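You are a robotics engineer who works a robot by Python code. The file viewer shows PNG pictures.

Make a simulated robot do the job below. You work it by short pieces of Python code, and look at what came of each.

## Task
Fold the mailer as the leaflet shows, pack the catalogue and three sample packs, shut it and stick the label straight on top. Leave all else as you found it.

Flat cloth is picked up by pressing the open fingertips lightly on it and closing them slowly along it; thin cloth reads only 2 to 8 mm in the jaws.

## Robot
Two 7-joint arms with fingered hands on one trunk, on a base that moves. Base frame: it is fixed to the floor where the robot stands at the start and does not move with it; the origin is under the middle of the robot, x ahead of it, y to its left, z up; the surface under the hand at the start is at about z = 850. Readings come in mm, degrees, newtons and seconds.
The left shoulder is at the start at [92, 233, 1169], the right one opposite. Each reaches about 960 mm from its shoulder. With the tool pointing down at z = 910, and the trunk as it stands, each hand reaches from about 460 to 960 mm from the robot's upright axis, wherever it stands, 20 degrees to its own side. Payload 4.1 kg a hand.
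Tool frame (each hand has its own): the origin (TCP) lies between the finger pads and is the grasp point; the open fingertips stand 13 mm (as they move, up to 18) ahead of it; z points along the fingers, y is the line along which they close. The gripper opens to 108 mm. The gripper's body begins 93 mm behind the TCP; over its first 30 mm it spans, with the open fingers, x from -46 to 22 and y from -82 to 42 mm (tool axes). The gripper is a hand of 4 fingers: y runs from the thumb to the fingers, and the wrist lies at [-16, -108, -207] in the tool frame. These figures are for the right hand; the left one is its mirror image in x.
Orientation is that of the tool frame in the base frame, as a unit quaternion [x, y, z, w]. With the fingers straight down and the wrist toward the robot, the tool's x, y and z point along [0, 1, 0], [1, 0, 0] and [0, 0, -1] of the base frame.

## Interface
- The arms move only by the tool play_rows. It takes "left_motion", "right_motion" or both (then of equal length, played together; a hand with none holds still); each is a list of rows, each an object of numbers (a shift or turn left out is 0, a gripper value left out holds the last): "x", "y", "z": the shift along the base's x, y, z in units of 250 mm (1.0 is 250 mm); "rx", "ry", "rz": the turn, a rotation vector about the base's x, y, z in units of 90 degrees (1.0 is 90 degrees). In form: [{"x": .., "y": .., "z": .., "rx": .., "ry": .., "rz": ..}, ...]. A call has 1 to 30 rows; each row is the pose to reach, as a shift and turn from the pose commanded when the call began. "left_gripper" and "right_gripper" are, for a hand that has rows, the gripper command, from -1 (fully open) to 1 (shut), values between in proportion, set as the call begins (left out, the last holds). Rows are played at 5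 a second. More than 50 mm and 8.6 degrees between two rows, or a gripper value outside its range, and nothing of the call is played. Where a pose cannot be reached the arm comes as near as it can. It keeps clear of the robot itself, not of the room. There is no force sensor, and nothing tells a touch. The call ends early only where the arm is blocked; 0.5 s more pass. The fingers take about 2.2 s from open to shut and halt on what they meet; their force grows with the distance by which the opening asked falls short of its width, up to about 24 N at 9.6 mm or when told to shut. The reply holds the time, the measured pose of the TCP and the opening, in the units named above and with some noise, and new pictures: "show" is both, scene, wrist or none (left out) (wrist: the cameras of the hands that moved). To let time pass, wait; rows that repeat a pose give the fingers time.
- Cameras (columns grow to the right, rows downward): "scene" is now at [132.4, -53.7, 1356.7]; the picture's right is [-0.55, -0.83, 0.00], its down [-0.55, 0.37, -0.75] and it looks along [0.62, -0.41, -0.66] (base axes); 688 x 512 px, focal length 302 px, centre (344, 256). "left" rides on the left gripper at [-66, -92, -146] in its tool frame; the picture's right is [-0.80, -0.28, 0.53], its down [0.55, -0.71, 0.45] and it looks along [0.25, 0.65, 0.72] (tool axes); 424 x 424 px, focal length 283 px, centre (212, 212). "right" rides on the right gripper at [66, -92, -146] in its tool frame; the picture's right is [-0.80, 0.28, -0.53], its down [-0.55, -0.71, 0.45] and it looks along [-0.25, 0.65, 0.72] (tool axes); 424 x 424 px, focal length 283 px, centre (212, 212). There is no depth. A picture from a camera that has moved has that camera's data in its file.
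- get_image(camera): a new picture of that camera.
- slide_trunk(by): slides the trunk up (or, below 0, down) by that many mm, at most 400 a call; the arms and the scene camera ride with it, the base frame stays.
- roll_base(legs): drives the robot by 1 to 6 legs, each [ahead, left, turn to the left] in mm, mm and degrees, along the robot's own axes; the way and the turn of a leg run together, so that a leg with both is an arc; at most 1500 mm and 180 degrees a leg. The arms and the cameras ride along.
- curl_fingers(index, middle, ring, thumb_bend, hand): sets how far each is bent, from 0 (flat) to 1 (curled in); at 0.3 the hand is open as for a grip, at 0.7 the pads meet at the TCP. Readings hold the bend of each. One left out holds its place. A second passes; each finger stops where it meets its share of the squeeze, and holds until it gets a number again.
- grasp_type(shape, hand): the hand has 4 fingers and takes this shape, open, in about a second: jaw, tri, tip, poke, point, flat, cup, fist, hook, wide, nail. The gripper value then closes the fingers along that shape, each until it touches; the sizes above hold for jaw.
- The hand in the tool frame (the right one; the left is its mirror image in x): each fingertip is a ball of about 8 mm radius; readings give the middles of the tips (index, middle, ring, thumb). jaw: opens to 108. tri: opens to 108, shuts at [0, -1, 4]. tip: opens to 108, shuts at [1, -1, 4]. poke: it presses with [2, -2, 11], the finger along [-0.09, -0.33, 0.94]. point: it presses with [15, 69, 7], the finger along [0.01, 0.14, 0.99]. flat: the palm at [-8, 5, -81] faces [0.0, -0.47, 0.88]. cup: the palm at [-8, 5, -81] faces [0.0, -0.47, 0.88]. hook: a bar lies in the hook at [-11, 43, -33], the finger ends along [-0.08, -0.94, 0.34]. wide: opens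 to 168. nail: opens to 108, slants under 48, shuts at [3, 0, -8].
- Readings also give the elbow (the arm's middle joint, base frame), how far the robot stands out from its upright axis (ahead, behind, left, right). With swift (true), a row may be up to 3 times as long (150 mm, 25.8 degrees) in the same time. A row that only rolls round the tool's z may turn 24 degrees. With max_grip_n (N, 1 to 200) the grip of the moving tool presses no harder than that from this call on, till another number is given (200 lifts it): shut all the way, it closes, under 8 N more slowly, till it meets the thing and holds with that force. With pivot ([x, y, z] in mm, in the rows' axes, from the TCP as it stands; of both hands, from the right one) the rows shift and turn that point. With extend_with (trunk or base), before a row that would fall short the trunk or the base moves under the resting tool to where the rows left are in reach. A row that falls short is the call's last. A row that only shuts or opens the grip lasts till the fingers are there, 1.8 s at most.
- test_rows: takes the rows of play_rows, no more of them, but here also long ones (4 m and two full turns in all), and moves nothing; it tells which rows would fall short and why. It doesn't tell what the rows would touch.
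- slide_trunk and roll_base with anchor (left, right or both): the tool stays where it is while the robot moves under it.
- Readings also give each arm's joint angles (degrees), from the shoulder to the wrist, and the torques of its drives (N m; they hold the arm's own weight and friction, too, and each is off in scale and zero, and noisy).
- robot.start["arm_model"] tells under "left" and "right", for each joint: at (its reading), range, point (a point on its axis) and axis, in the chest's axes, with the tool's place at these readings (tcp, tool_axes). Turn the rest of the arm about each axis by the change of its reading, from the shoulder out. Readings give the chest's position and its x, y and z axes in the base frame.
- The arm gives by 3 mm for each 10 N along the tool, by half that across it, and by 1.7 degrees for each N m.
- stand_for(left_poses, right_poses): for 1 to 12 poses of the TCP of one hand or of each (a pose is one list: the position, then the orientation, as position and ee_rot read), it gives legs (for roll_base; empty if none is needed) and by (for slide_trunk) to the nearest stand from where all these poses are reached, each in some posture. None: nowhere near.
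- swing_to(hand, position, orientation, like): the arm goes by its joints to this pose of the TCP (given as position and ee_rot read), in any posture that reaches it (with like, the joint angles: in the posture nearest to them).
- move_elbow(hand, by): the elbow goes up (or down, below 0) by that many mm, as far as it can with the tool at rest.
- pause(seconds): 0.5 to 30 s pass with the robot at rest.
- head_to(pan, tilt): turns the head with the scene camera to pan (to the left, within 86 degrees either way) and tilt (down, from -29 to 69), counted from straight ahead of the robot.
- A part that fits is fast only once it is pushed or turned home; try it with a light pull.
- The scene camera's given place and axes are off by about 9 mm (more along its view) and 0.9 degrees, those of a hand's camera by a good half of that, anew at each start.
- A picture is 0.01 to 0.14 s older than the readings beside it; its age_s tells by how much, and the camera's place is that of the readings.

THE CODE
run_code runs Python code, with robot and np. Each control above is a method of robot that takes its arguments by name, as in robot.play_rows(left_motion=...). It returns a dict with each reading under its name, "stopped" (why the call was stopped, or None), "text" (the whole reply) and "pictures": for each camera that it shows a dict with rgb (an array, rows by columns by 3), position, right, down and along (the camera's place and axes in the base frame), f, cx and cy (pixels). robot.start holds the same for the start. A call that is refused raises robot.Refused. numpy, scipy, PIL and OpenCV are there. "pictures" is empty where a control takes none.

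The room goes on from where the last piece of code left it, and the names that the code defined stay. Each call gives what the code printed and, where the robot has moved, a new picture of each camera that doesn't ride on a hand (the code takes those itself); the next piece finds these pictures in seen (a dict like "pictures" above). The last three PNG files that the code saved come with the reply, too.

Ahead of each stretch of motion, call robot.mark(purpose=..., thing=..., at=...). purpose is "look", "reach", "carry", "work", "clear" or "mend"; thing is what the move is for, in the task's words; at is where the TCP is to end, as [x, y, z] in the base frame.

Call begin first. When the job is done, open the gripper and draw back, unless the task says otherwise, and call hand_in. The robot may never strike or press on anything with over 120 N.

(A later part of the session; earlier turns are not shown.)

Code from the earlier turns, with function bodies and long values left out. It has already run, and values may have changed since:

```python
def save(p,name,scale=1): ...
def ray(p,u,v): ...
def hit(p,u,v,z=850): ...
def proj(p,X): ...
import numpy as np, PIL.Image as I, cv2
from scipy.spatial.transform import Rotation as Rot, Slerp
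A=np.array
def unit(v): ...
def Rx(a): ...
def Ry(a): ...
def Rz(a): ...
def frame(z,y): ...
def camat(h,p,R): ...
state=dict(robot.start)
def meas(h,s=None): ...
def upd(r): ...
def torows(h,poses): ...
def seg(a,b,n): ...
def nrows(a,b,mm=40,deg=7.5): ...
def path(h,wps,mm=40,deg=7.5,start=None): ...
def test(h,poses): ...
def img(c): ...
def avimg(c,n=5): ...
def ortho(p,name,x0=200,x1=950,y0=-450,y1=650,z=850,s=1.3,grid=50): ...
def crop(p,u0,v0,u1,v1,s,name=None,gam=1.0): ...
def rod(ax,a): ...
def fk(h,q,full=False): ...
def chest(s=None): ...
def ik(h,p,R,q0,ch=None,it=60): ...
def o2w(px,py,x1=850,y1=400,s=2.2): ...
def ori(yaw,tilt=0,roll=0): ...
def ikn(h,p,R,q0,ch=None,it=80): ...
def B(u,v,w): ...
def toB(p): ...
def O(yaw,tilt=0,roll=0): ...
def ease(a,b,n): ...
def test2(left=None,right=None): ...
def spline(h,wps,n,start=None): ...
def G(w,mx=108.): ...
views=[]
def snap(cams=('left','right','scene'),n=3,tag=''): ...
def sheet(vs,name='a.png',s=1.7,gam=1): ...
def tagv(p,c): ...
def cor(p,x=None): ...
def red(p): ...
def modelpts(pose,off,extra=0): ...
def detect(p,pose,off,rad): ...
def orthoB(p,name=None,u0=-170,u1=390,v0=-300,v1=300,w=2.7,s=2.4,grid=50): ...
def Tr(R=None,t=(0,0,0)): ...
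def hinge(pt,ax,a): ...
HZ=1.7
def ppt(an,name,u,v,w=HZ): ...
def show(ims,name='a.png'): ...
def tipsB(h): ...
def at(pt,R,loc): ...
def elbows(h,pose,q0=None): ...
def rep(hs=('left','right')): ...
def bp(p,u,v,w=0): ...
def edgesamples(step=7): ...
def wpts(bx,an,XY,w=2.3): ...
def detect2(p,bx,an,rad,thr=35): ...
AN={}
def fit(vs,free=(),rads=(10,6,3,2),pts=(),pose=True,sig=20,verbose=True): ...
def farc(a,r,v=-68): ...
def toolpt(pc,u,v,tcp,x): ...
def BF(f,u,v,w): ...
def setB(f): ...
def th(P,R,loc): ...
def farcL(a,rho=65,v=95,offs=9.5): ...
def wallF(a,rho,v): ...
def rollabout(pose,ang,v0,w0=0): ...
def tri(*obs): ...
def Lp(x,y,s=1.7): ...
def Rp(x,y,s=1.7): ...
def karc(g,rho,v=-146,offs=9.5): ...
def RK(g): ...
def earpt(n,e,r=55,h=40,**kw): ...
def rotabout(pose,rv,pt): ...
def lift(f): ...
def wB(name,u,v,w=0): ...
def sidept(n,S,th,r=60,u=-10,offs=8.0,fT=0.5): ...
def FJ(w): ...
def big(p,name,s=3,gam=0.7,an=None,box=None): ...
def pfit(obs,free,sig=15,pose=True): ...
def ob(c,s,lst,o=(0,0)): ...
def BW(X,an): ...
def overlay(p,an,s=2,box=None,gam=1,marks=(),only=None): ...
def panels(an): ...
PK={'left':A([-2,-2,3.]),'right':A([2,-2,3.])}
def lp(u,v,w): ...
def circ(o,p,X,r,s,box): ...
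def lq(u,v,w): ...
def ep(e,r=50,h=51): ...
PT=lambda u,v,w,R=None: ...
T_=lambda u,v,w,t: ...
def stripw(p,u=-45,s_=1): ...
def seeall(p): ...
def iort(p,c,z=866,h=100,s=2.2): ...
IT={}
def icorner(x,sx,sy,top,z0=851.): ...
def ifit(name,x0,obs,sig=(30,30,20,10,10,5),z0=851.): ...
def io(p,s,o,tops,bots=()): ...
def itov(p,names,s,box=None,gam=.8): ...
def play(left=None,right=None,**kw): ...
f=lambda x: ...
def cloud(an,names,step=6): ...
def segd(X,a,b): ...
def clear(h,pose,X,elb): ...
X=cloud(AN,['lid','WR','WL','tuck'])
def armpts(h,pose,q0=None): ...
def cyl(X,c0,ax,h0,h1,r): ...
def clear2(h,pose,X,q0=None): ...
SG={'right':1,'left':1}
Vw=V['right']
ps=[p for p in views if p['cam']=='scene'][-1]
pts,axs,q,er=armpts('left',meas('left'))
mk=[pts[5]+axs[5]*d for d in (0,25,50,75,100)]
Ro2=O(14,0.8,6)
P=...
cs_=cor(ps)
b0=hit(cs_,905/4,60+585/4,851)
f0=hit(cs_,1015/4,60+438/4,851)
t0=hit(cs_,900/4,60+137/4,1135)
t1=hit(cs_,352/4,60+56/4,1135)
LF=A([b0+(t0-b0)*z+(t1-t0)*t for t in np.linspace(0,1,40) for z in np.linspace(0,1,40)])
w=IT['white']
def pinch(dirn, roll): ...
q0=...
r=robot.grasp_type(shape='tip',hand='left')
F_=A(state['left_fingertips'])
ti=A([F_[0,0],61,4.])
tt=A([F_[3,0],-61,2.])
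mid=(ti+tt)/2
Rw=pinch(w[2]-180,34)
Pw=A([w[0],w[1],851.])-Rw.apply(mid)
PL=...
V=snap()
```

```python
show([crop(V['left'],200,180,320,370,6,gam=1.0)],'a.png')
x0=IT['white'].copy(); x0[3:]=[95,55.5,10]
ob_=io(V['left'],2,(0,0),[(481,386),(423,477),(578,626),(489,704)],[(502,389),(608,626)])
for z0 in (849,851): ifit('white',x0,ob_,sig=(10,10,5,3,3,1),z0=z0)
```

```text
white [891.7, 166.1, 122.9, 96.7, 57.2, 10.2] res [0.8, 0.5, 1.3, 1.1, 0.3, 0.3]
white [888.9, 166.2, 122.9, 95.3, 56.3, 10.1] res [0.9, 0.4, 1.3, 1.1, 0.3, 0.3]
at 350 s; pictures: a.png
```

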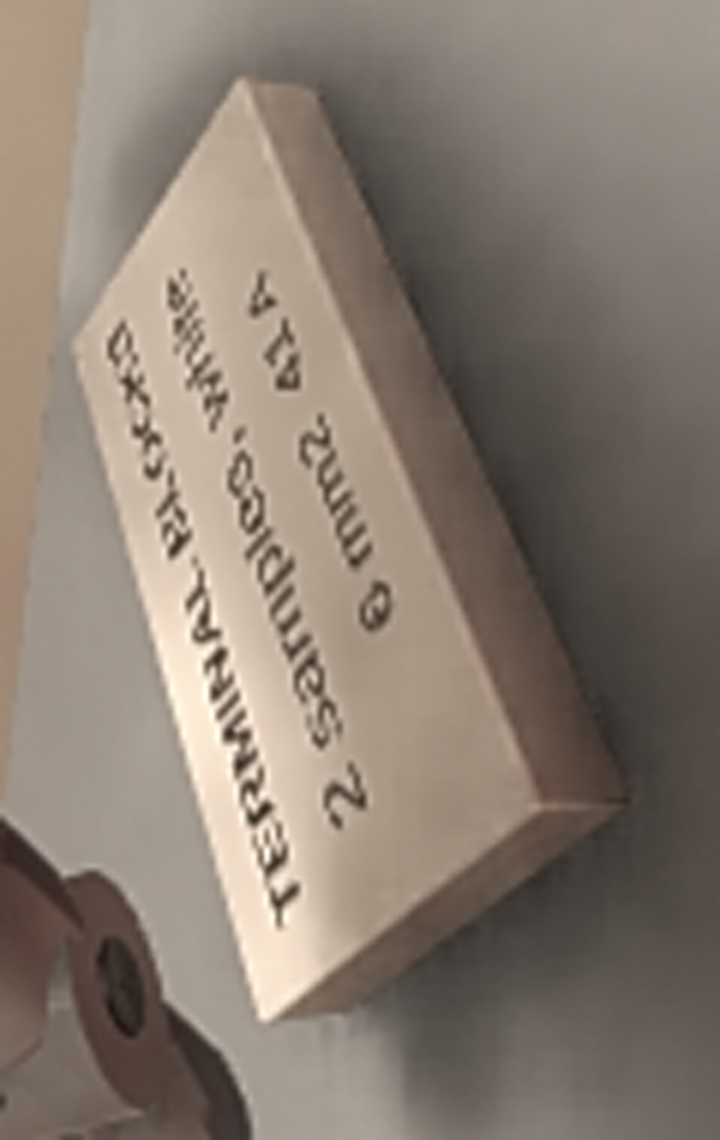

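```python
robot.mark(purpose='reach',thing='white sample pack',at=(Pw+[0,0,7]).tolist())
play(left=[(Pw+[0,0,d],Rw) for d in (30,19,11,7.3)],right=[(B(11.5,3.5,d),Ro2) for d in (45,39,35,33.3)],quiet=True); rep()
V=snap(('left','right'),2)
show([itov(V['left'],['white'],2),overlay(V['right'],None,2,gam=.7)],'a.png')
```

```text
left tcpB [396.7 157.2   6.9] err [-0.8 -1.7 -1.4] rot [-0.2  0.2 -0.1] w 102.1 tipsB [[432.3, 107.3, 7.0], [376.5, 151.5, 54.3], [380.1, 160.5, 70.6], [368.0, 212.1, 6.2]] 
    loc [[-0.6, 61.2, 3.3], [9.8, -4.2, -50.7], [25.7, -8.7, -60.0], [7.4, -61.5, 1.9]] tq [43.23, 6.16, 3.03, 0.21, 0.54, -0.69, -0.25] elb [435.6, 292.4, 1168.5]
right tcpB [11.4  1.9 35.2] err [-0.1 -1.6  1.9] rot [ 0.2 -0.2  0.1] w 52.5 tipsB [[42.6, 20.7, 33.5], [42.9, 0.8, 32.3], [13.2, -33.3, 103.3], [-23.4, -11.4, 31.8]] 
    loc [[10.3, 34.8, 3.5], [-9.1, 30.2, 2.5], [-27.1, -5.5, -71.5], [-4.7, -37.0, 2.2]] tq [16.47, 6.46, 5.95, 4.24, -0.64, -0.12, -0.11] elb [437.5, -378.5, 1204.3]
at 351 s; pictures: scene, a.png
```

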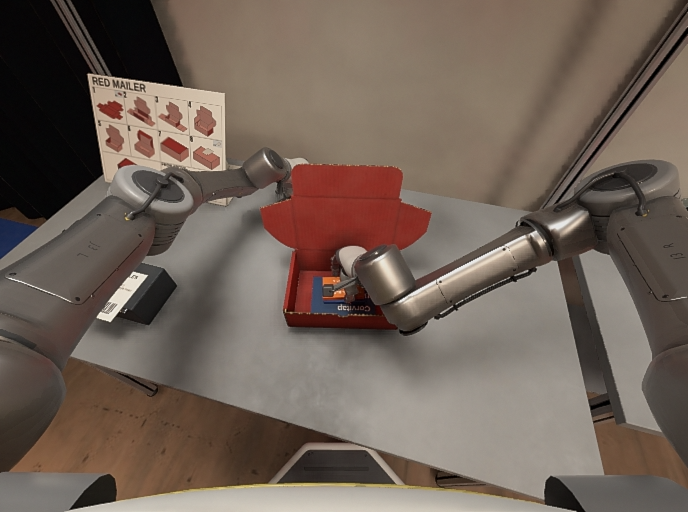

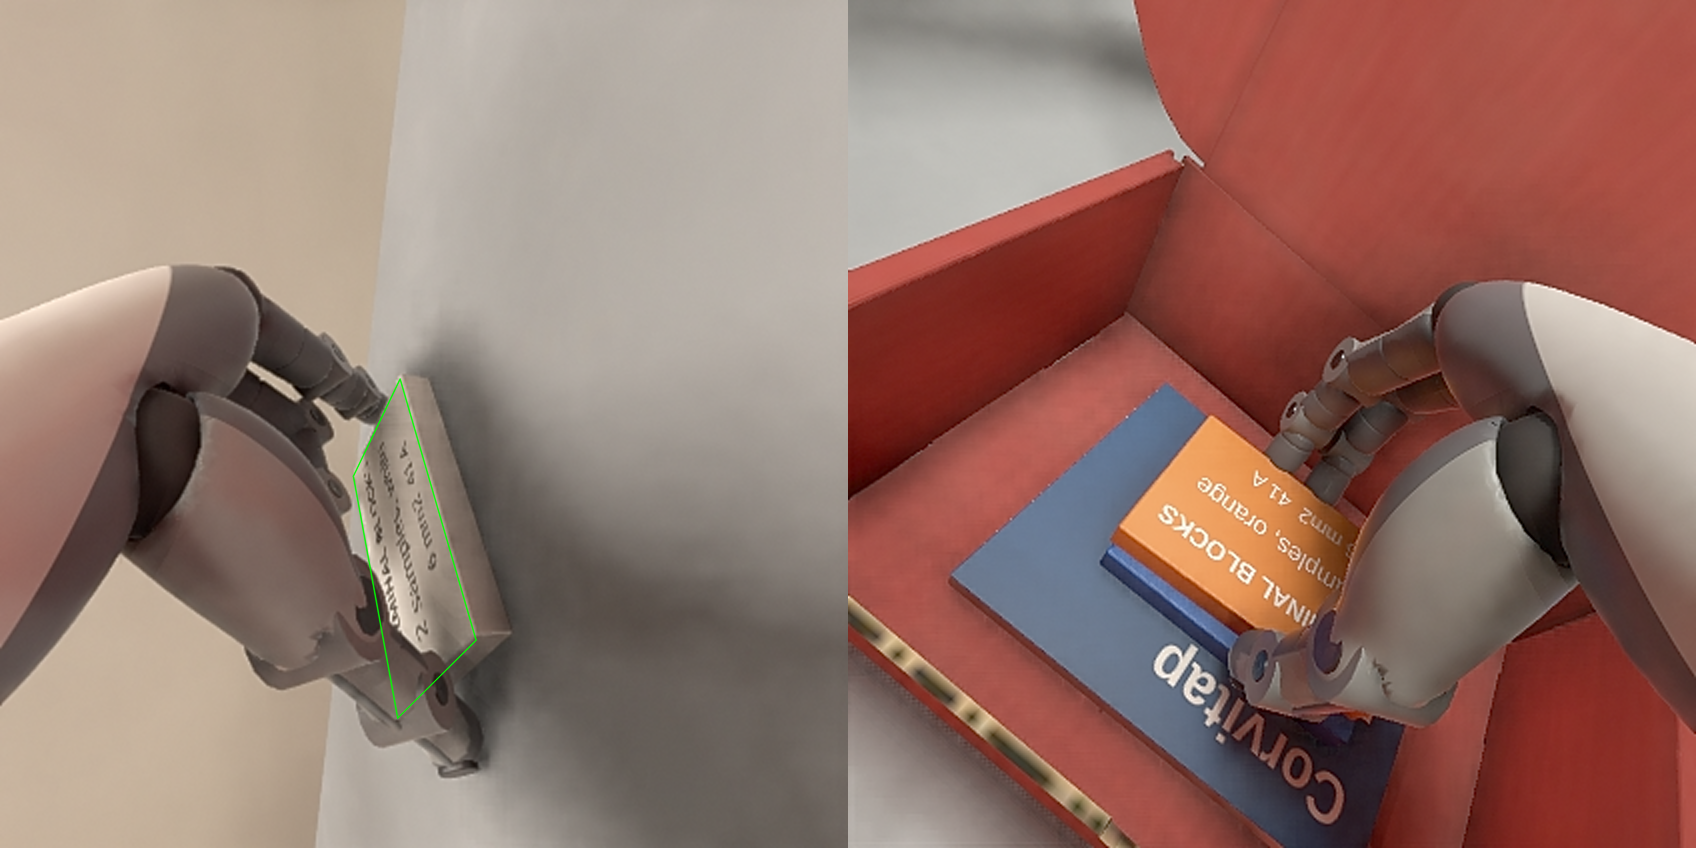

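```python
play(left=[(Pw+[0,0,6.8],Rw)]*4,right=[(B(10.5,3.5,33.6),Ro2)]*4,lg=1,rg=G(72),max_grip_n=10,quiet=True); rep()
robot.mark(purpose='carry',thing='white sample pack',at=B(10,0,42).tolist())
if 85<state['left_gripper_width']<98:
    play(left=[(Pw+[-k,k/2,d],Rw) for k,d in ((0,9),(0,13),(2,20),(5,30),(9,40))],right=[(B(10,3,d),Ro2) for d in (38,52,72,92,106)],quiet=True); rep()
V=snap(('left','right'),2)
show([itov(V['left'],['white'],2),overlay(V['right'],None,2,gam=.7)],'a.png')
```

```text
left tcpB [399.  158.7   8.4] err [ 1.6 -0.2  0.6] rot [0.1 0.3 0. ] w 93.1 tipsB [[430.2, 118.4, 5.9], [376.1, 150.9, 60.3], [380.4, 159.6, 76.2], [373.9, 208.4, 7.0]] 
    loc [[-0.1, 50.7, 5.7], [9.5, -4.1, -56.3], [25.6, -8.1, -65.0], [6.8, -55.2, 3.1]] tq [40.64, 5.59, 2.92, 0.6, 0.6, -0.3, -0.1] elb [436.0, 292.3, 1165.4]
right tcpB [11.1  3.  32.3] err [ 0.6 -0.5 -1.3] rot [ 0.1 -0.2  0.2] w 70.3 tipsB [[50.6, 22.4, 29.8], [56.6, 5.3, 28.7], [12.8, -31.1, 91.9], [-31.2, -12.4, 30.2]] 
    loc [[8.7, 43.0, 4.2], [-9.3, 44.6, 3.5], [-27.1, -5.6, -62.9], [-4.7, -44.8, 0.8]] tq [19.24, 7.55, 8.59, 3.88, -1.49, -0.39, -0.09] elb [438.3, -377.8, 1204.0]
left tcpB [388.1 161.9  41.3] err [-0.4 -1.7  0.3] rot [-0.2  0.   0. ] w 92.3 tipsB [[418.9, 121.5, 39.0], [361.5, 151.0, 99.5], [369.3, 159.0, 114.5], [363.2, 209.5, 39.1]] 
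    loc [[-0.6, 50.5, 5.6], [9.1, -3.0, -64.2], [26.5, -4.4, -70.7], [5.6, -53.5, 3.0]] tq [43.7, 6.88, 4.5, 0.19, 0.51, -0.83, -0.24] elb [443.8, 322.7, 1222.0]
right tcpB [ 10.    2.6 106.5] err [ 0.  -0.4  0.5] rot [ 0.1 -0.2  0.1] w 70.5 tipsB [[50.5, 22.3, 104.3], [54.7, 5.2, 101.8], [8.8, -31.5, 162.6], [-31.7, -12.6, 103.3]] 
    loc [[8.9, 44.0, 3.9], [-8.9, 43.9, 4.6], [-26.8, -8.5, -59.4], [-4.9, -44.2, 1.9]] tq [18.73, 7.42, 8.18, 3.87, -1.44, -0.34, -0.05] elb [446.4, -385.7, 1259.6]
at 355 s; pictures: scene, a.png
```

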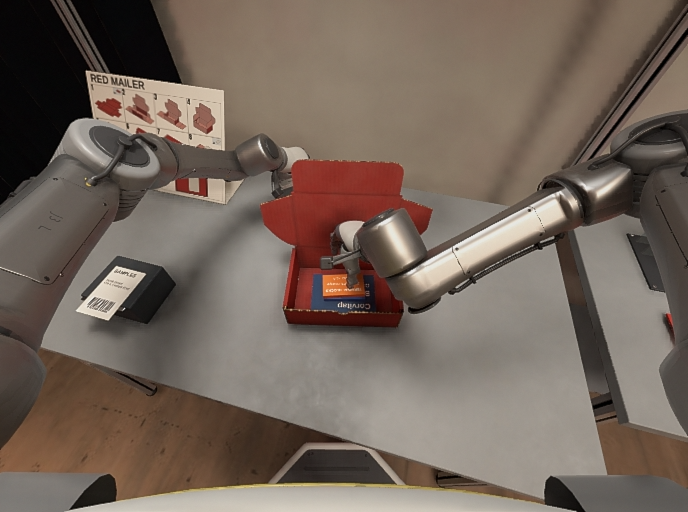

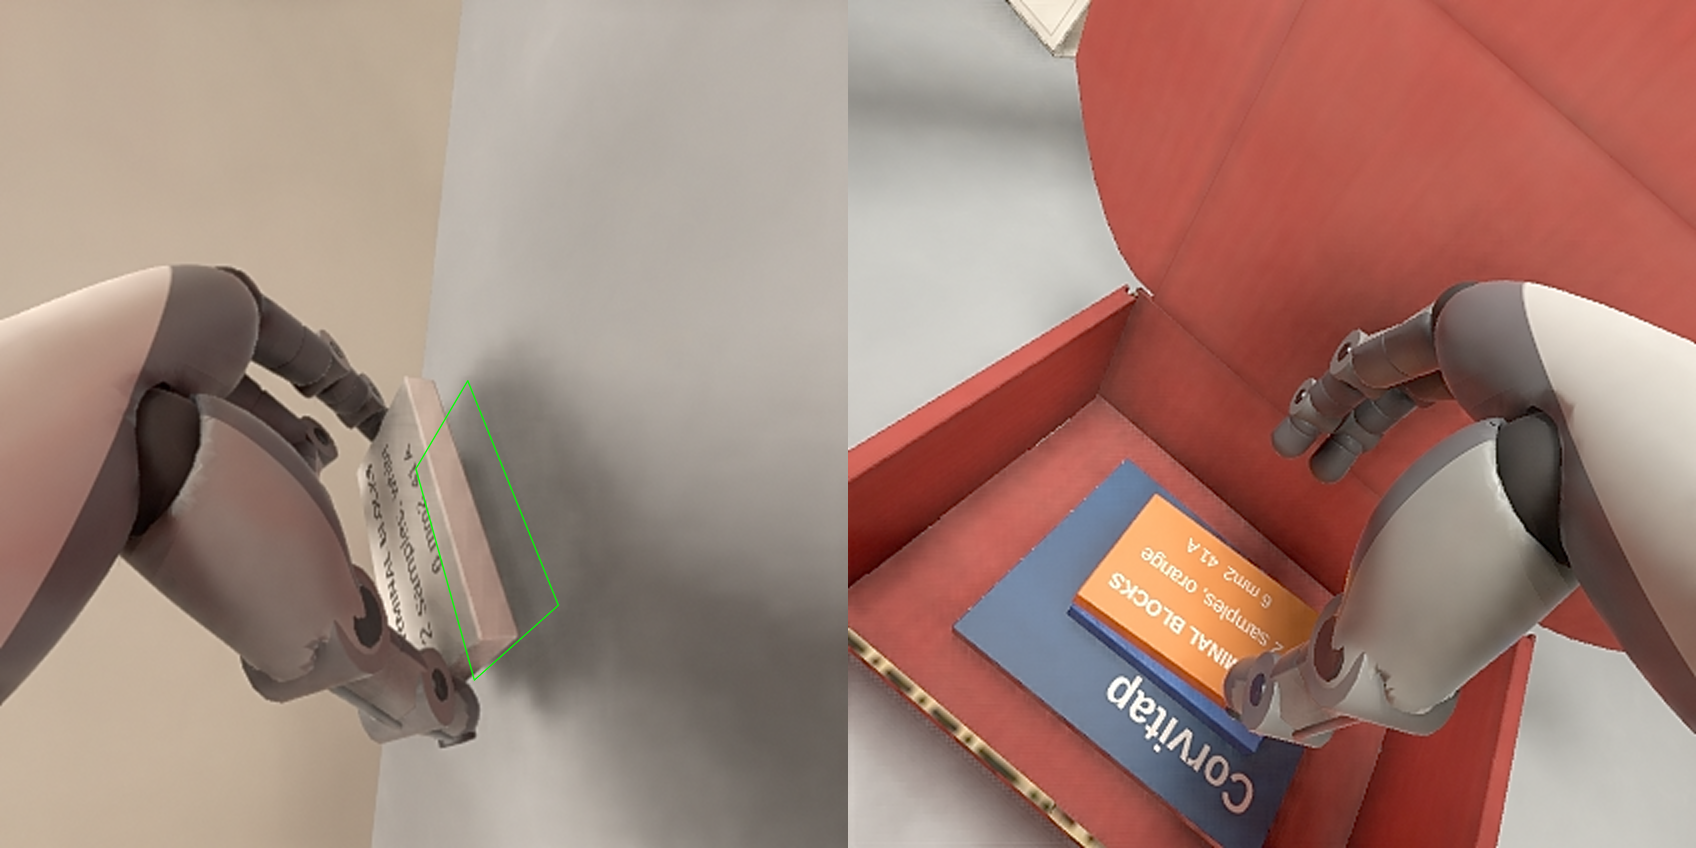

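```python
F_=A(state['left_fingertips']); mid2=(F_[0]+F_[3])/2; print(mid2)
Rp=pinch(-89,34)
def wp(u,v,w_,R): return (B(u,v,w_)-R.apply(mid2),R)
PL=spline('left',[(A([840,212,930]),Rw),(A([755,262,960]),pinch(-62,34)),(A([630,285,975]),pinch(-72,34)),wp(30,235,125,pinch(-84,34)),wp(5,110,122,Rp),wp(8,20,98,Rp),wp(10,0,60,Rp)],30)
PR=spline('right',[(B(14,-70,135),O(25,2,4)),(B(22,-170,195),O(55,12)),(B(40,-235,265),O(85,28))],16)
q0=None; q1=None
WLc=cloud(AN,['SL','TL','F'])
for i in range(0,30,2):
    d,q0,er=clear2('left',PL[i],X,q0); d2,_,_=clear2('left',PL[i],np.vstack([LF,WLc]),q0)
    tip=np.linalg.norm(X-(PL[i][0]+PL[i][1].apply(F_[0])),axis=1).min()
    j=min(i,15); d3,q1,er=clear2('right',PR[j],X,q1)
    print(toB(PL[i][0]).round(),min(d.values()),min(d2.values()),round(tip),q0.round()[[3,5,6]],'|',toB(PR[j][0]).round(),min(d3.values()),q1.round()[[3,5,6]])
print(test2(PL,PR+[PR[-1]]*14)[:300])
```

```text
[ 2.5 -1.5  4.3]
[381. 173.  50.] 97 85 330 [47.  2. 99.] | [ 11. -13. 112.] 29 [135. -69. 111.]
[364. 194.  70.] 83 95 311 [ 56.  -1. 102.] | [ 13. -53. 128.] 29 [137. -61. 103.]
[339. 217.  88.] 66 110 284 [ 66.  -3. 102.] | [ 15. -96. 147.] 33 [139. -48.  93.]
[303. 240. 101.] 61 112 247 [ 75.  -5. 101.] | [  18. -136.  170.] 48 [138. -31.  80.]
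[259. 261. 111.] 78 129 203 [85. -7. 99.] | [  22. -169.  194.] 71 [135. -13.  65.]
[209. 276. 118.] 66 165 155 [94. -6. 97.] | [  27. -195.  218.] 98 [128.   9.  56.]
[154. 282. 123.] 42 153 105 [103.  -6.  95.] | [  33. -215.  240.] 122 [120.  28.  54.]
[ 95. 274. 126.] 44 147 56 [112.  -7.  92.] | [  38. -229.  258.] 143 [112.  43.  53.]
[ 43. 249. 127.] 69 134 45 [120. -10.  90.] | [  40. -235.  265.] 151 [109.  48.  52.]
[ 12. 209. 127.] 89 113 67 [126. -17.  87.] | [  40. -235.  265.] 151 [109.  48.  52.]
[  2. 157. 126.] 102 97 82 [129. -26.  85.] | [  40. -235.  265.] 151 [109.  48.  52.]
[  1. 104. 124.] 105 97 84 [129. -32.  85.] | [  40. -235.  265.] 151 [109.  48.  52.]
[  2.  55. 119.] 103 96 82 [129. -38.  85.] | [  40. -235.  265.] 151 [109.  48.  52.]
[  3.  22. 104.] 99 82 79 [126. -41.  86.] | [  40. -235.  265.] 151 [109.  48.  52.]
[ 5.  4. 76.] 94 58 75 [123. -43.  86.] | [  40. -235.  265.] 151 [109.  48.  52.]
every row is in reach
left fingertips at the last pose, as now bent (base frame): [[502.0, -51.0, 911.0], [468.0, 3.0, 971.0], [479.0, 5.0, 987.0], [500.0, 53.0, 911.0]]
right fingertips at the last pose, as now bent (base frame): [[529.0, -192.0, 1133.0], [547.0, -193.0, 1132.0], [559.0, -271.0, 1165.0], [537.0, -272.0, 1094.0]]
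Traceback (most recent call last):
  File "code195", line 13, in <module>
    print(test2(PL,PR+[PR[-1]]*14)[:300])
          ~~~~~~~~~~~~~~~~~~~~~~~~^^^^^^
TypeError: 'NoneType' object is not subscriptable
at 355 s; pictures: scene
```

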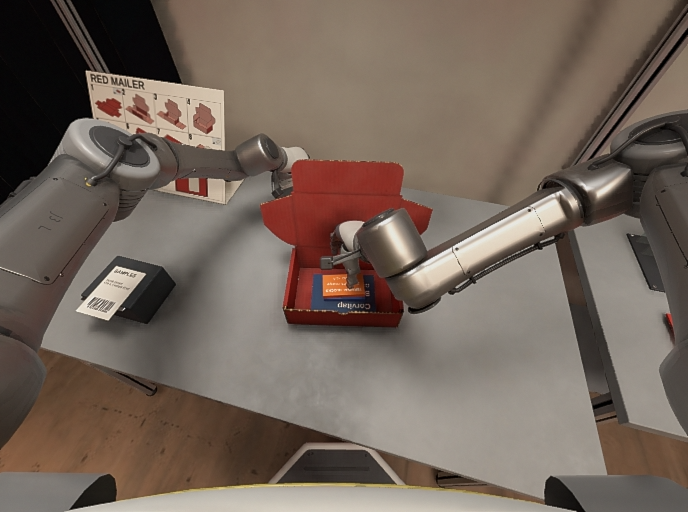

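```python
play(left=PL,right=PR); rep()
V=snap()
show([overlay(V['left'],AN,2,gam=.7,only=['base','lid','K']),overlay(V['right'],AN,2,gam=.7,only=['base','lid','K','tuck','WR','WL'])],'a.png')
```

```text
left at [496.8  -2.1 913.5] err [ 0.4 -1.3  0.3] 0.0 w 91.7 q [91.2, 38.8, -129.7, 122.7, -21.0, -42.7, 77.6] elb [439.0, 360.6, 1309.7]
right at [ 535.5 -234.8 1114.7] err [ 0.6 -1.2 -1.3] 0.4 w 70.5 q [96.6, 87.8, -124.2, 108.7, 8.5, 46.7, 61.6] elb [258.8, -564.7, 1392.6]
left tcpB [ 6.  -2.9 62.5] err [ 0.4 -1.3  0.3] rot [-0.  0. -0.] w 91.7 tipsB [[10.4, -53.2, 59.7], [-22.5, 1.8, 120.6], [-11.8, 4.4, 135.7], [9.9, 50.8, 60.4]] 
    loc [[-1.2, 50.3, 5.6], [9.1, -3.0, -64.2], [26.5, -4.4, -70.7], [5.6, -53.5, 3.0]] tq [31.09, 4.75, 5.76, 5.43, -0.67, -0.57, -0.27] elb [439.0, 360.6, 1309.7]
right tcpB [  40.6 -236.2  263.7] err [ 0.6 -1.2 -1.3] rot [ 0.3  0.1 -0.2] w 70.5 tipsB [[35.5, -195.0, 281.1], [53.2, -196.4, 280.4], [64.2, -274.1, 311.9], [42.0, -274.5, 241.1]] 
    loc [[8.9, 44.0, 3.9], [-8.9, 43.9, 4.6], [-26.8, -8.5, -59.4], [-4.9, -44.2, 1.9]] tq [15.24, 5.04, 8.73, 0.67, 0.8, 0.41, -0.02] elb [258.8, -564.7, 1392.6]
at 362 s; pictures: scene, a.png
```

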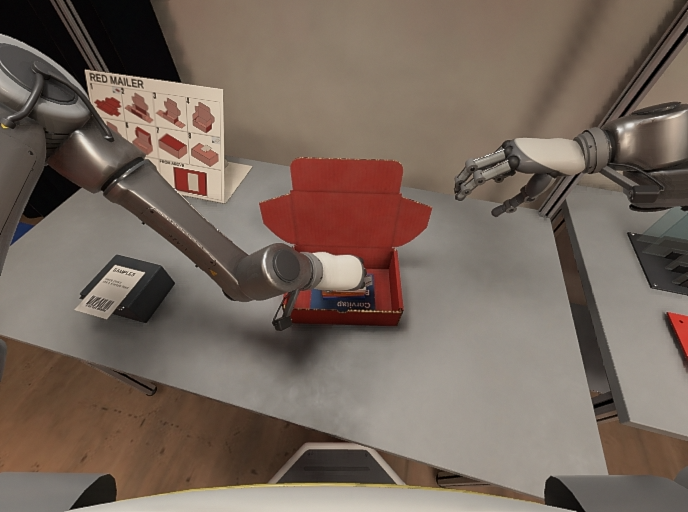

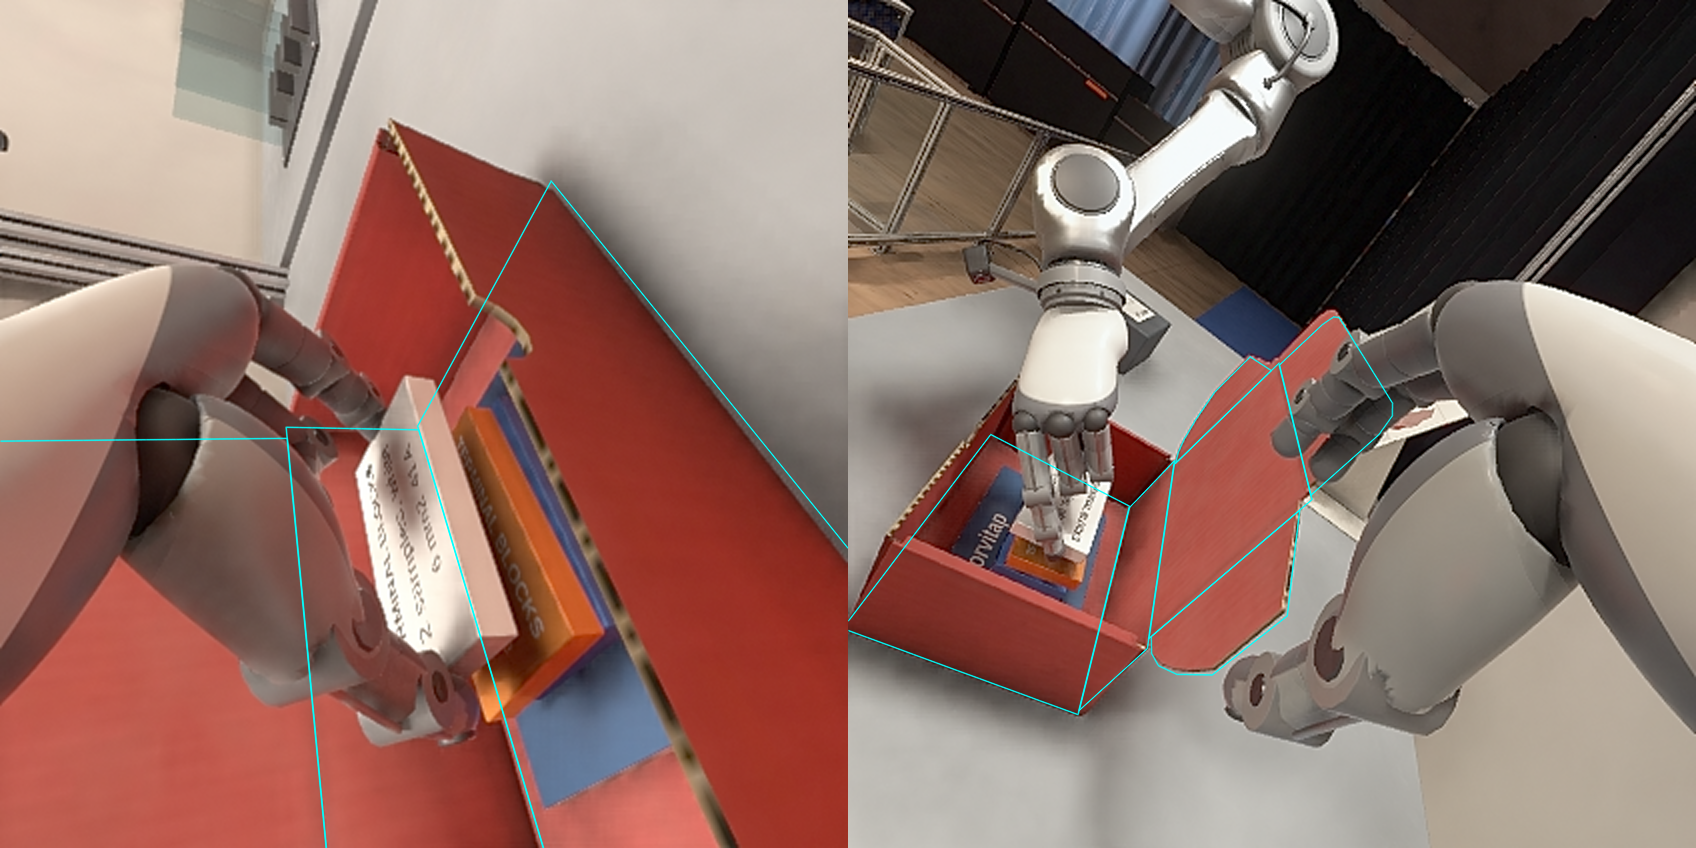

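```python
play(left=[wp(10,1,d,Rp) for d in (50,43,40)],quiet=True); rep(['left'])
robot.mark(purpose='clear',thing='white sample pack',at=B(5,20,125).tolist())
play(left=[wp(10,2,40,Rp)]*2+[wp(10,2,43,Rp),wp(9,3,56,Rp),wp(8,6,78,Rp),wp(6,16,102,Rp),wp(5,36,124,pinch(-84,28))],lg=-1,quiet=True); rep(['left'])
V=snap()
big(V['right'],'a.png',s=4,gam=.7,box=(0,130,300,380))
big(V['left'],'b.png',s=2,gam=.7)
```

```text
left tcpB [ 7.7 -0.9 43.7] err [ 2.1 -0.3  1.5] rot [-0.  -0.1 -0. ] w 90.4 tipsB [[13.3, -51.9, 41.7], [-20.9, 3.7, 101.8], [-10.2, 6.4, 116.8], [11.7, 52.8, 41.7]] 
    loc [[0.2, 51.0, 5.6], [9.1, -3.0, -64.2], [26.5, -4.4, -70.7], [5.6, -53.5, 3.0]] tq [27.64, 4.15, 4.51, 5.4, -0.53, -0.09, -0.18] elb [434.5, 362.7, 1286.9]
left tcpB [  1.4  32.7 126. ] err [ 0.4 -1.4 -0.7] rot [ 0.  -0.1  0.1] w 107.4 tipsB [[11.6, -27.6, 127.0], [-15.0, 36.7, 175.8], [-4.2, 43.2, 191.4], [-0.1, 94.8, 125.0]] 
    loc [[0.7, 61.1, 2.4], [9.6, -4.0, -51.6], [27.3, -8.2, -60.0], [7.1, -61.7, 1.7]] tq [30.09, 3.56, 5.03, 4.81, -0.59, -0.49, -0.31] elb [408.9, 397.2, 1381.6]
at 365 s; pictures: scene, a.png, b.png
```

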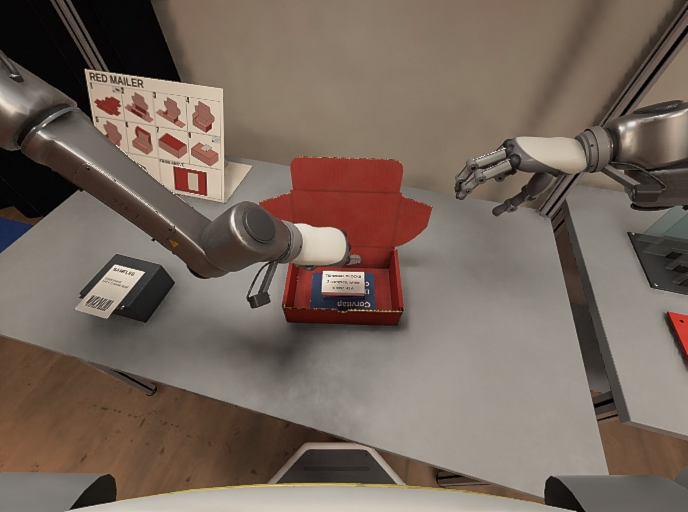

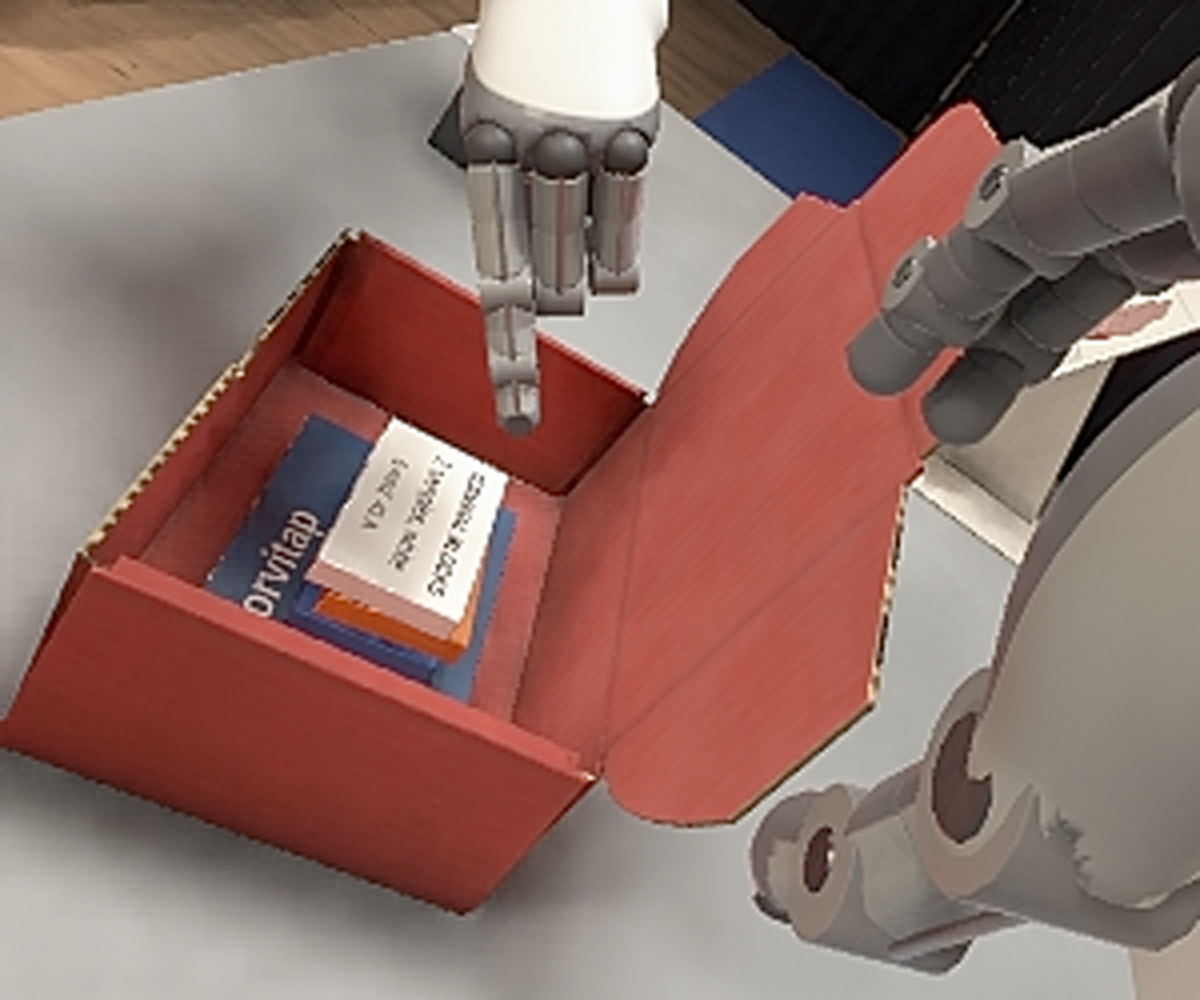

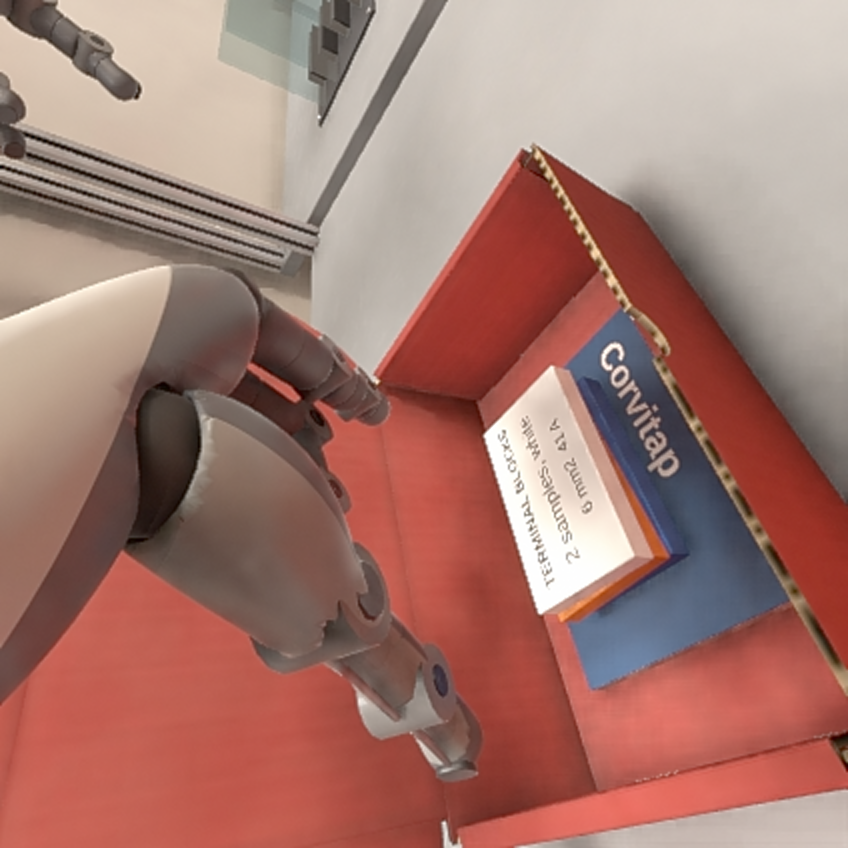

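```python
obs=ob('right',4,[('base',(77,-120.5),(466,913)),('base',(-77,-120.5),(2,745)),('WR',(271,-177),(873,707)),('WR',(291,-109.5),(904,486)),('lid',(301,-109.5),(921,468)),('WL',(271,177),(803,196)),('WL',(291,109.5),(848,208)),('F',(-152.8,117.5),(349,231)),('F',(-152.8,-117.5),(82,553)),('K',(152.5,117.5),(652,402)),('K',(152.5,-117.5),(598,775))],(0,130))
obs+=ob('left',2,[('F',(-152.8,-117.5),(535,146)),('base',(-77,-120.5),(637,209))])
pfit(obs,['F','K','lid','WR','WL'])
show([overlay(V['right'],AN,3,(0,130,300,380),gam=.7,only=['base','lid','K','F','tuck','WR','WL']),overlay(V['scene'],AN,4,(240,140,450,340),gam=.7,only=['base','lid','K','F','tuck','WR','WL'])],'a.png')
print(toB(BW(A([ppt(AN,'lid',152.5,0),ppt(AN,'lid',301,0),ppt(AN,'tuck',371,0)]),AN)).round(1))
```

```text
box [493.4, 2.0, 0.9] {'F': 85.5, 'K': 86.1, 'lid': -3.0, 'WR': -1.0, 'WL': 1.6} res [1.1, 2.1, 0.3, 2.8, 1.1, 0.5, 2.8, 0.7, 0.4, 0.5, 0.2, 3.0, 0.8]
[[ 81.5  -0.   77.7]
 [ 99.4  -0.  225.1]
 [107.8   0.  294.6]]
at 365 s; pictures: a.png
```

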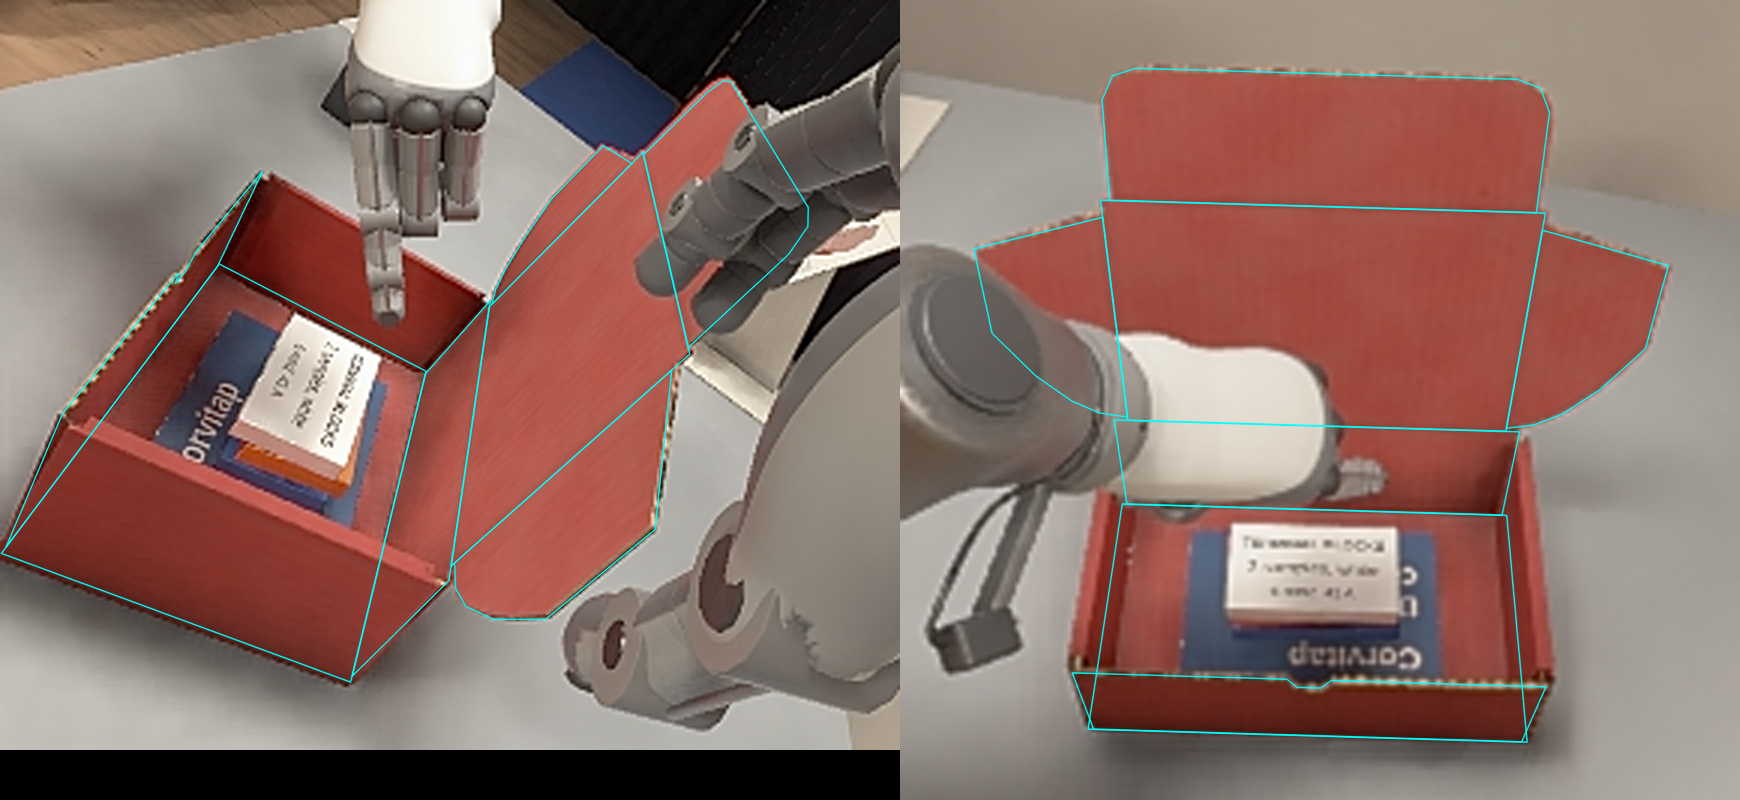

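```python
PKM=dict(dip=((4,5,-16),10),pip=((6,13,-38),11),p1=((8,20,-58),11),mcp=((9,28,-80),13),mmcp=((-12,30,-82),13),rmcp=((-33,26,-86),14),mp=((-10,15,-58),11),rp=((-30,12,-60),11),mpip=((-10,0,-38),11),rpip=((-29,-2,-43),11),
 tk=((-4,-22,-29),14),tb=((-5,-38,-55),15),tb2=((-6,-48,-80),17),th=((-8,-58,-108),23),pa=((-12,5,-105),32),pb=((-13,-30,-130),33),pc=((-15,-65,-158),36),cam=((66,-92,-146),22))
PK={'left':A([2.5,0,3.]),'right':A([-2.5,0,3.])} if 'right' not in PK else PK
print(PK)
def hclear(h,pose,X,skip=()):
    s=1 if h=='right' else -1; p,R=pose; d={k:np.linalg.norm(X-(p+R.apply(A(c_)*[s,1,1])),axis=1).min()-r_ for k,(c_,r_) in PKM.items() if k not in skip}
    k=min(d,key=d.get); return k,round(d[k])
def pball(an,name,a,b,side): return BW(ppt(an,name,a,b,HZ+side*9)[None],an)[0]   # side +1 inner face, -1 outer face
ALL=['lid','WR','WL','tuck','SL','TL','SR','TR','F','K']
Xs={t:cloud({**AN,'tuck':t},ALL,5) for t in (0,60,90,105,122)}
for yaw,tilt,roll in ((-45,60,0),(-45,75,0),(-60,65,15),(-70,60,30),(-75,70,35),(-50,70,-20),(-60,60,40)):
    for a,v in ((65,30),(65,70),(80,70),(80,95)):
        R=O(yaw,tilt,roll); pose=th(pball(AN,'lid',152.5+a,v,1),R,PK['left'])
        d,q,er=clear2('left',pose,Xs[122])
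        print((yaw,tilt,roll),(a,v),[hclear('left',pose,Xs[t]) for t in (0,90,122)],min(d['hous'],d['wr'],d['fore']),q.round()[[3,5,6]],round(er))
```

```text
{'left': array([-2.5,  0. ,  3. ]), 'right': array([ 2., -2.,  3.])}
(-45, 60, 0) (65, 30) [('rpip', 7), ('pa', 1), ('pa', -16)] 62 [104. -29. 148.] 0
(-45, 60, 0) (65, 70) [('rpip', 7), ('rpip', 7), ('p1', -2)] 94 [105. -28. 158.] 0
(-45, 60, 0) (80, 70) [('rpip', 7), ('mcp', -2), ('p1', -6)] 91 [106. -26. 157.] 0
(-45, 60, 0) (80, 95) [('rpip', 6), ('rpip', 6), ('rpip', 6)] 109 [106. -26. 165.] 0
(-45, 75, 0) (65, 30) [('cam', -7), ('cam', -7), ('mmcp', -8)] 28 [ 96. -48. 162.] 0
(-45, 75, 0) (65, 70) [('cam', 7), ('cam', 7), ('cam', 7)] 66 [ 96. -49. 168.] 0
(-45, 75, 0) (80, 70) [('rpip', 8), ('rpip', 8), ('p1', -3)] 69 [ 98. -48. 167.] 0
(-45, 75, 0) (80, 95) [('rpip', 8), ('rpip', 8), ('rpip', 8)] 93 [ 98. -54. 169.] 0
(-60, 65, 15) (65, 30) [('rpip', 9), ('rpip', 9), ('pa', -10)] 56 [101. -37. 154.] 0
(-60, 65, 15) (65, 70) [('rpip', 9), ('rpip', 9), ('p1', 0)] 86 [101. -37. 161.] 0
(-60, 65, 15) (80, 70) [('rpip', 9), ('mcp', 7), ('p1', -7)] 89 [103. -35. 161.] 0
(-60, 65, 15) (80, 95) [('rpip', 8), ('rpip', 8), ('rpip', 8)] 109 [103. -37. 166.] 0
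(-70, 60, 30) (65, 30) [('cam', 13), ('rmcp', 5), ('pa', -6)] 55 [104. -41. 136.] 0
(-70, 60, 30) (65, 70) [('rpip', 14), ('mmcp', 13), ('p1', -1)] 89 [104. -40. 144.] 0
(-70, 60, 30) (80, 70) [('rpip', 14), ('mmcp', 2), ('mp', -8)] 93 [106. -39. 143.] 0
(-70, 60, 30) (80, 95) [('rpip', 13), ('rpip', 13), ('p1', 5)] 110 [106. -39. 149.] 0
(-75, 70, 35) (65, 30) [('cam', -14), ('cam', -14), ('cam', -14)] 34 [ 98. -51. 147.] 0
(-75, 70, 35) (65, 70) [('cam', 2), ('cam', 2), ('cam', 2)] 67 [ 99. -52. 153.] 0
(-75, 70, 35) (80, 70) [('cam', 10), ('cam', 10), ('p1', -4)] 72 [100. -50. 152.] 0
(-75, 70, 35) (80, 95) [('rpip', 13), ('rpip', 13), ('pip', 12)] 94 [100. -51. 156.] 0
(-50, 70, -20) (65, 30) [('rmcp', -10), ('rmcp', -10), ('rmcp', -10)] 48 [89. 38. 71.] 0
(-50, 70, -20) (65, 70) [('rmcp', -10), ('rmcp', -10), ('rmcp', -10)] 87 [89. 41. 70.] 0
(-50, 70, -20) (80, 70) [('rp', -9), ('rp', -9), ('rp', -9)] 79 [91. 40. 71.] 0
(-50, 70, -20) (80, 95) [('rp', -8), ('rp', -8), ('rp', -8)] 98 [91. 42. 71.] 0
(-60, 60, 40) (65, 30) [('cam', 6), ('cam', 6), ('rp', -3)] -5 [109. -73. 110.] 0
(-60, 60, 40) (65, 70) [('cam', 6), ('cam', 6), ('mp', 1)] 33 [110. -70. 114.] 0
(-60, 60, 40) (80, 70) [('dip', 16), ('mmcp', 4), ('mp', -7)] 33 [112. -70. 113.] 0
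(-60, 60, 40) (80, 95) [('dip', 16), ('mmcp', 13), ('p1', -2)] 60 [113. -68. 116.] 0
at 365 s; pictures: none, as the robot has not moved
```

```python
PK={'left':A([-2.5,-1,3.]),'right':A([2.5,-1,3.])}
RS=O(-68,58,25)
def stop(gap=0,a=78,v=88): return th(BW(ppt(AN,'lid',152.5+a,v,HZ+9+gap)[None],AN)[0],RS,PK['left'])
def tpush(t,gap=0,v=-50):
    r_=57-10*np.clip(t/70,0,1); an={**AN,'tuck':t}
    return th(BW(ppt(an,'tuck',301+r_,v,HZ-9-gap)[None],an)[0],O(114-22*np.clip(t/90,0,1),35),PK['right'])
PL=spline('left',[(B(35,70,146),O(-74,40,26)),stop(14),stop(2)],13)
PR=spline('right',[(B(112,-175,285),O(102,33)),(B(132,-110,286),O(112,35)),tpush(0,14)],13)
q0=q1=None
for i in range(0,13,2):
    d,q0,er=clear2('left',PL[i],Xs[0],q0); d3,q1,er=clear2('right',PR[i],Xs[0],q1)
    print(toB(PL[i][0]).round(),hclear('left',PL[i],Xs[0]),min(d['hous'],d['fore']),q0.round()[[3,5,6]],'|',toB(PR[i][0]).round(),hclear('right',PR[i],Xs[0]),min(d3['hous'],d3['fore']),q1.round()[[3,5,6]])
for t in (0,30,60,90,112):
    Xt=cloud({**AN,'tuck':t},ALL,5); print(t,toB(tpush(t)[0]).round(),hclear('right',tpush(t),Xt),hclear('left',stop(),Xt))
test2(PL,PR)
```

```text
[  2.  35. 127.] ('rpip', 76) 132 [130. -36.  80.] | [  48. -230.  268.] ('dip', 108) 279 [105.  50.  62.]
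[ 11.  41. 129.] ('rpip', 68) 120 [128. -34.  84.] | [  74. -213.  276.] ('dip', 98) 260 [97. 57. 61.]
[ 22.  50. 133.] ('rpip', 59) 111 [124. -29.  92.] | [ 102. -188.  283.] ('dip', 82) 237 [87. 66. 60.]
[ 32.  62. 140.] ('rpip', 52) 114 [119. -22. 106.] | [ 123. -152.  287.] ('dip', 51) 211 [78. 74. 60.]
[ 38.  77. 152.] ('rpip', 50) 121 [115. -18. 129.] | [ 132. -111.  286.] ('dip', 23) 185 [71. 79. 60.]
[ 52.  89. 161.] ('rpip', 39) 119 [112. -24. 146.] | [133. -76. 284.] ('dip', 14) 163 [70. 77. 60.]
[ 80.  91. 159.] ('rpip', 12) 103 [106. -28. 154.] | [132. -50. 282.] ('dip', 13) 150 [70. 76. 61.]
0 [118. -50. 284.] ('dip', 0) ('rpip', 10)
30 [ 90. -50. 280.] ('dip', 7) ('rpip', 10)
60 [ 69. -50. 264.] ('tk', 14) ('rpip', 10)
90 [ 56. -51. 243.] ('tk', 10) ('rpip', 10)
112 [ 54. -51. 225.] ('tk', 7) ('p1', 0)
every row is in reach
left fingertips at the last pose, as now bent (base frame): [[587.0, 62.0, 1061.0], [543.0, 130.0, 1034.0], [548.0, 149.0, 1038.0], [566.0, 127.0, 958.0]]
right fingertips at the last pose, as now bent (base frame): [[602.0, -15.0, 1155.0], [618.0, -7.0, 1154.0], [668.0, -72.0, 1178.0], [645.0, -75.0, 1106.0]]
at 365 s; pictures: scene
```

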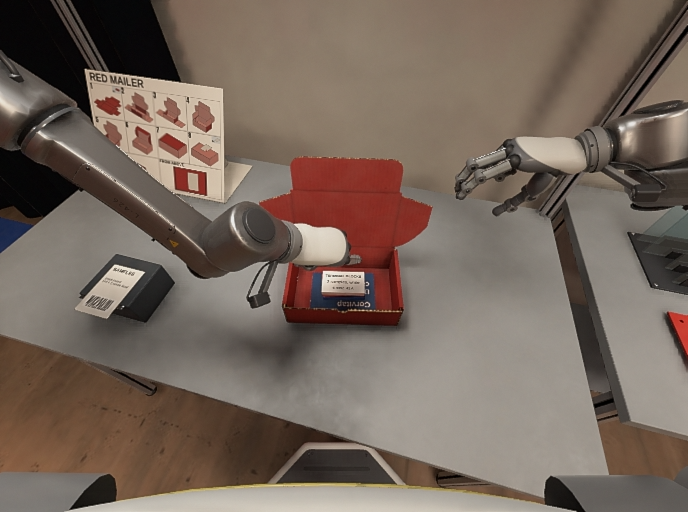

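```python
def stop(gap=0,a=71,v=90): return th(BW(ppt(AN,'lid',152.5+a,v,HZ+9+gap)[None],AN)[0],RS,PK['left'])
print(hclear('left',stop(),cloud({**AN,'tuck':112},ALL,5)))
robot.mark(purpose='reach',thing='tuck flap of the mailer',at=tpush(0,10)[0].tolist())
for h in ('left','right'): upd(robot.grasp_type(shape='poke',hand=h))
print(state['left_fingertips'],state['right_fingertips'])
PL=spline('left',[(B(35,70,144),O(-74,40,26)),stop(14),stop(1)],13)
PR=spline('right',[(B(112,-175,285),O(102,33)),(B(132,-110,286),O(112,35)),tpush(0,10)],13)
play(left=PL,right=PR,max_grip_n=200); rep()
V=snap()
show([overlay(V['left'],AN,2,gam=.7,only=['base','lid','K','tuck']),overlay(V['right'],AN,2,gam=.7,only=['base','lid','K','tuck','WR','WL'])],'a.png')
```

```text
('p1', 6)
[[-3.3, 0.4, 3.4], [10.1, -3.6, -50.6], [27.0, -7.6, -59.7], [-5.9, -3.2, -43.3]] [[2.6, 4.0, 3.9], [-10.0, -4.1, -46.0], [-26.4, -8.7, -52.7], [6.8, -1.1, -43.1]]
left at [ 572.8   94.7 1003. ] err [ 0.8 -1.3 -0.3] 0.4 w 0.0 q [43.4, 61.6, -74.0, 105.6, -102.4, -31.1, 153.8] elb [267.5, 537.5, 1144.8]
right at [ 622.5  -46.9 1132.4] err [ 0.5 -1.  -1.1] 0.5 w 0.3 q [94.2, 49.0, -116.9, 72.6, 15.9, 74.2, 60.9] elb [439.2, -390.6, 1352.0]
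left tcpB [ 80.8  91.5 152. ] err [ 0.7 -1.3 -0.3] rot [0.2 0.3 0. ] w 0.0 tipsB [[80.1, 88.8, 149.3], [52.9, 128.0, 175.8], [57.9, 146.3, 180.6], [45.1, 114.0, 170.4]] 
    loc [[-2.9, -1.1, 2.3], [10.1, -3.6, -50.6], [27.0, -7.6, -59.7], [-6.0, -2.8, -45.5]] tq [24.89, 9.0, 8.11, 6.61, 0.59, -1.22, -0.37] elb [267.5, 537.5, 1144.8]
right tcpB [128.3 -50.8 281.4] err [ 0.5 -1.  -1.1] rot [ 0.1  0.3 -0.4] w 0.3 tipsB [[123.9, -49.9, 279.6], [149.5, -75.9, 319.5], [169.0, -77.3, 325.1], [134.1, -79.0, 315.1]] 
    loc [[3.6, 1.1, 3.0], [-9.2, -3.7, -49.3], [-26.5, -7.9, -59.1], [6.1, -3.6, -43.7]] tq [24.26, 9.23, 8.7, -2.35, 1.19, 0.35, -0.05] elb [439.2, -390.6, 1352.0]
at 372 s; pictures: scene, a.png
```

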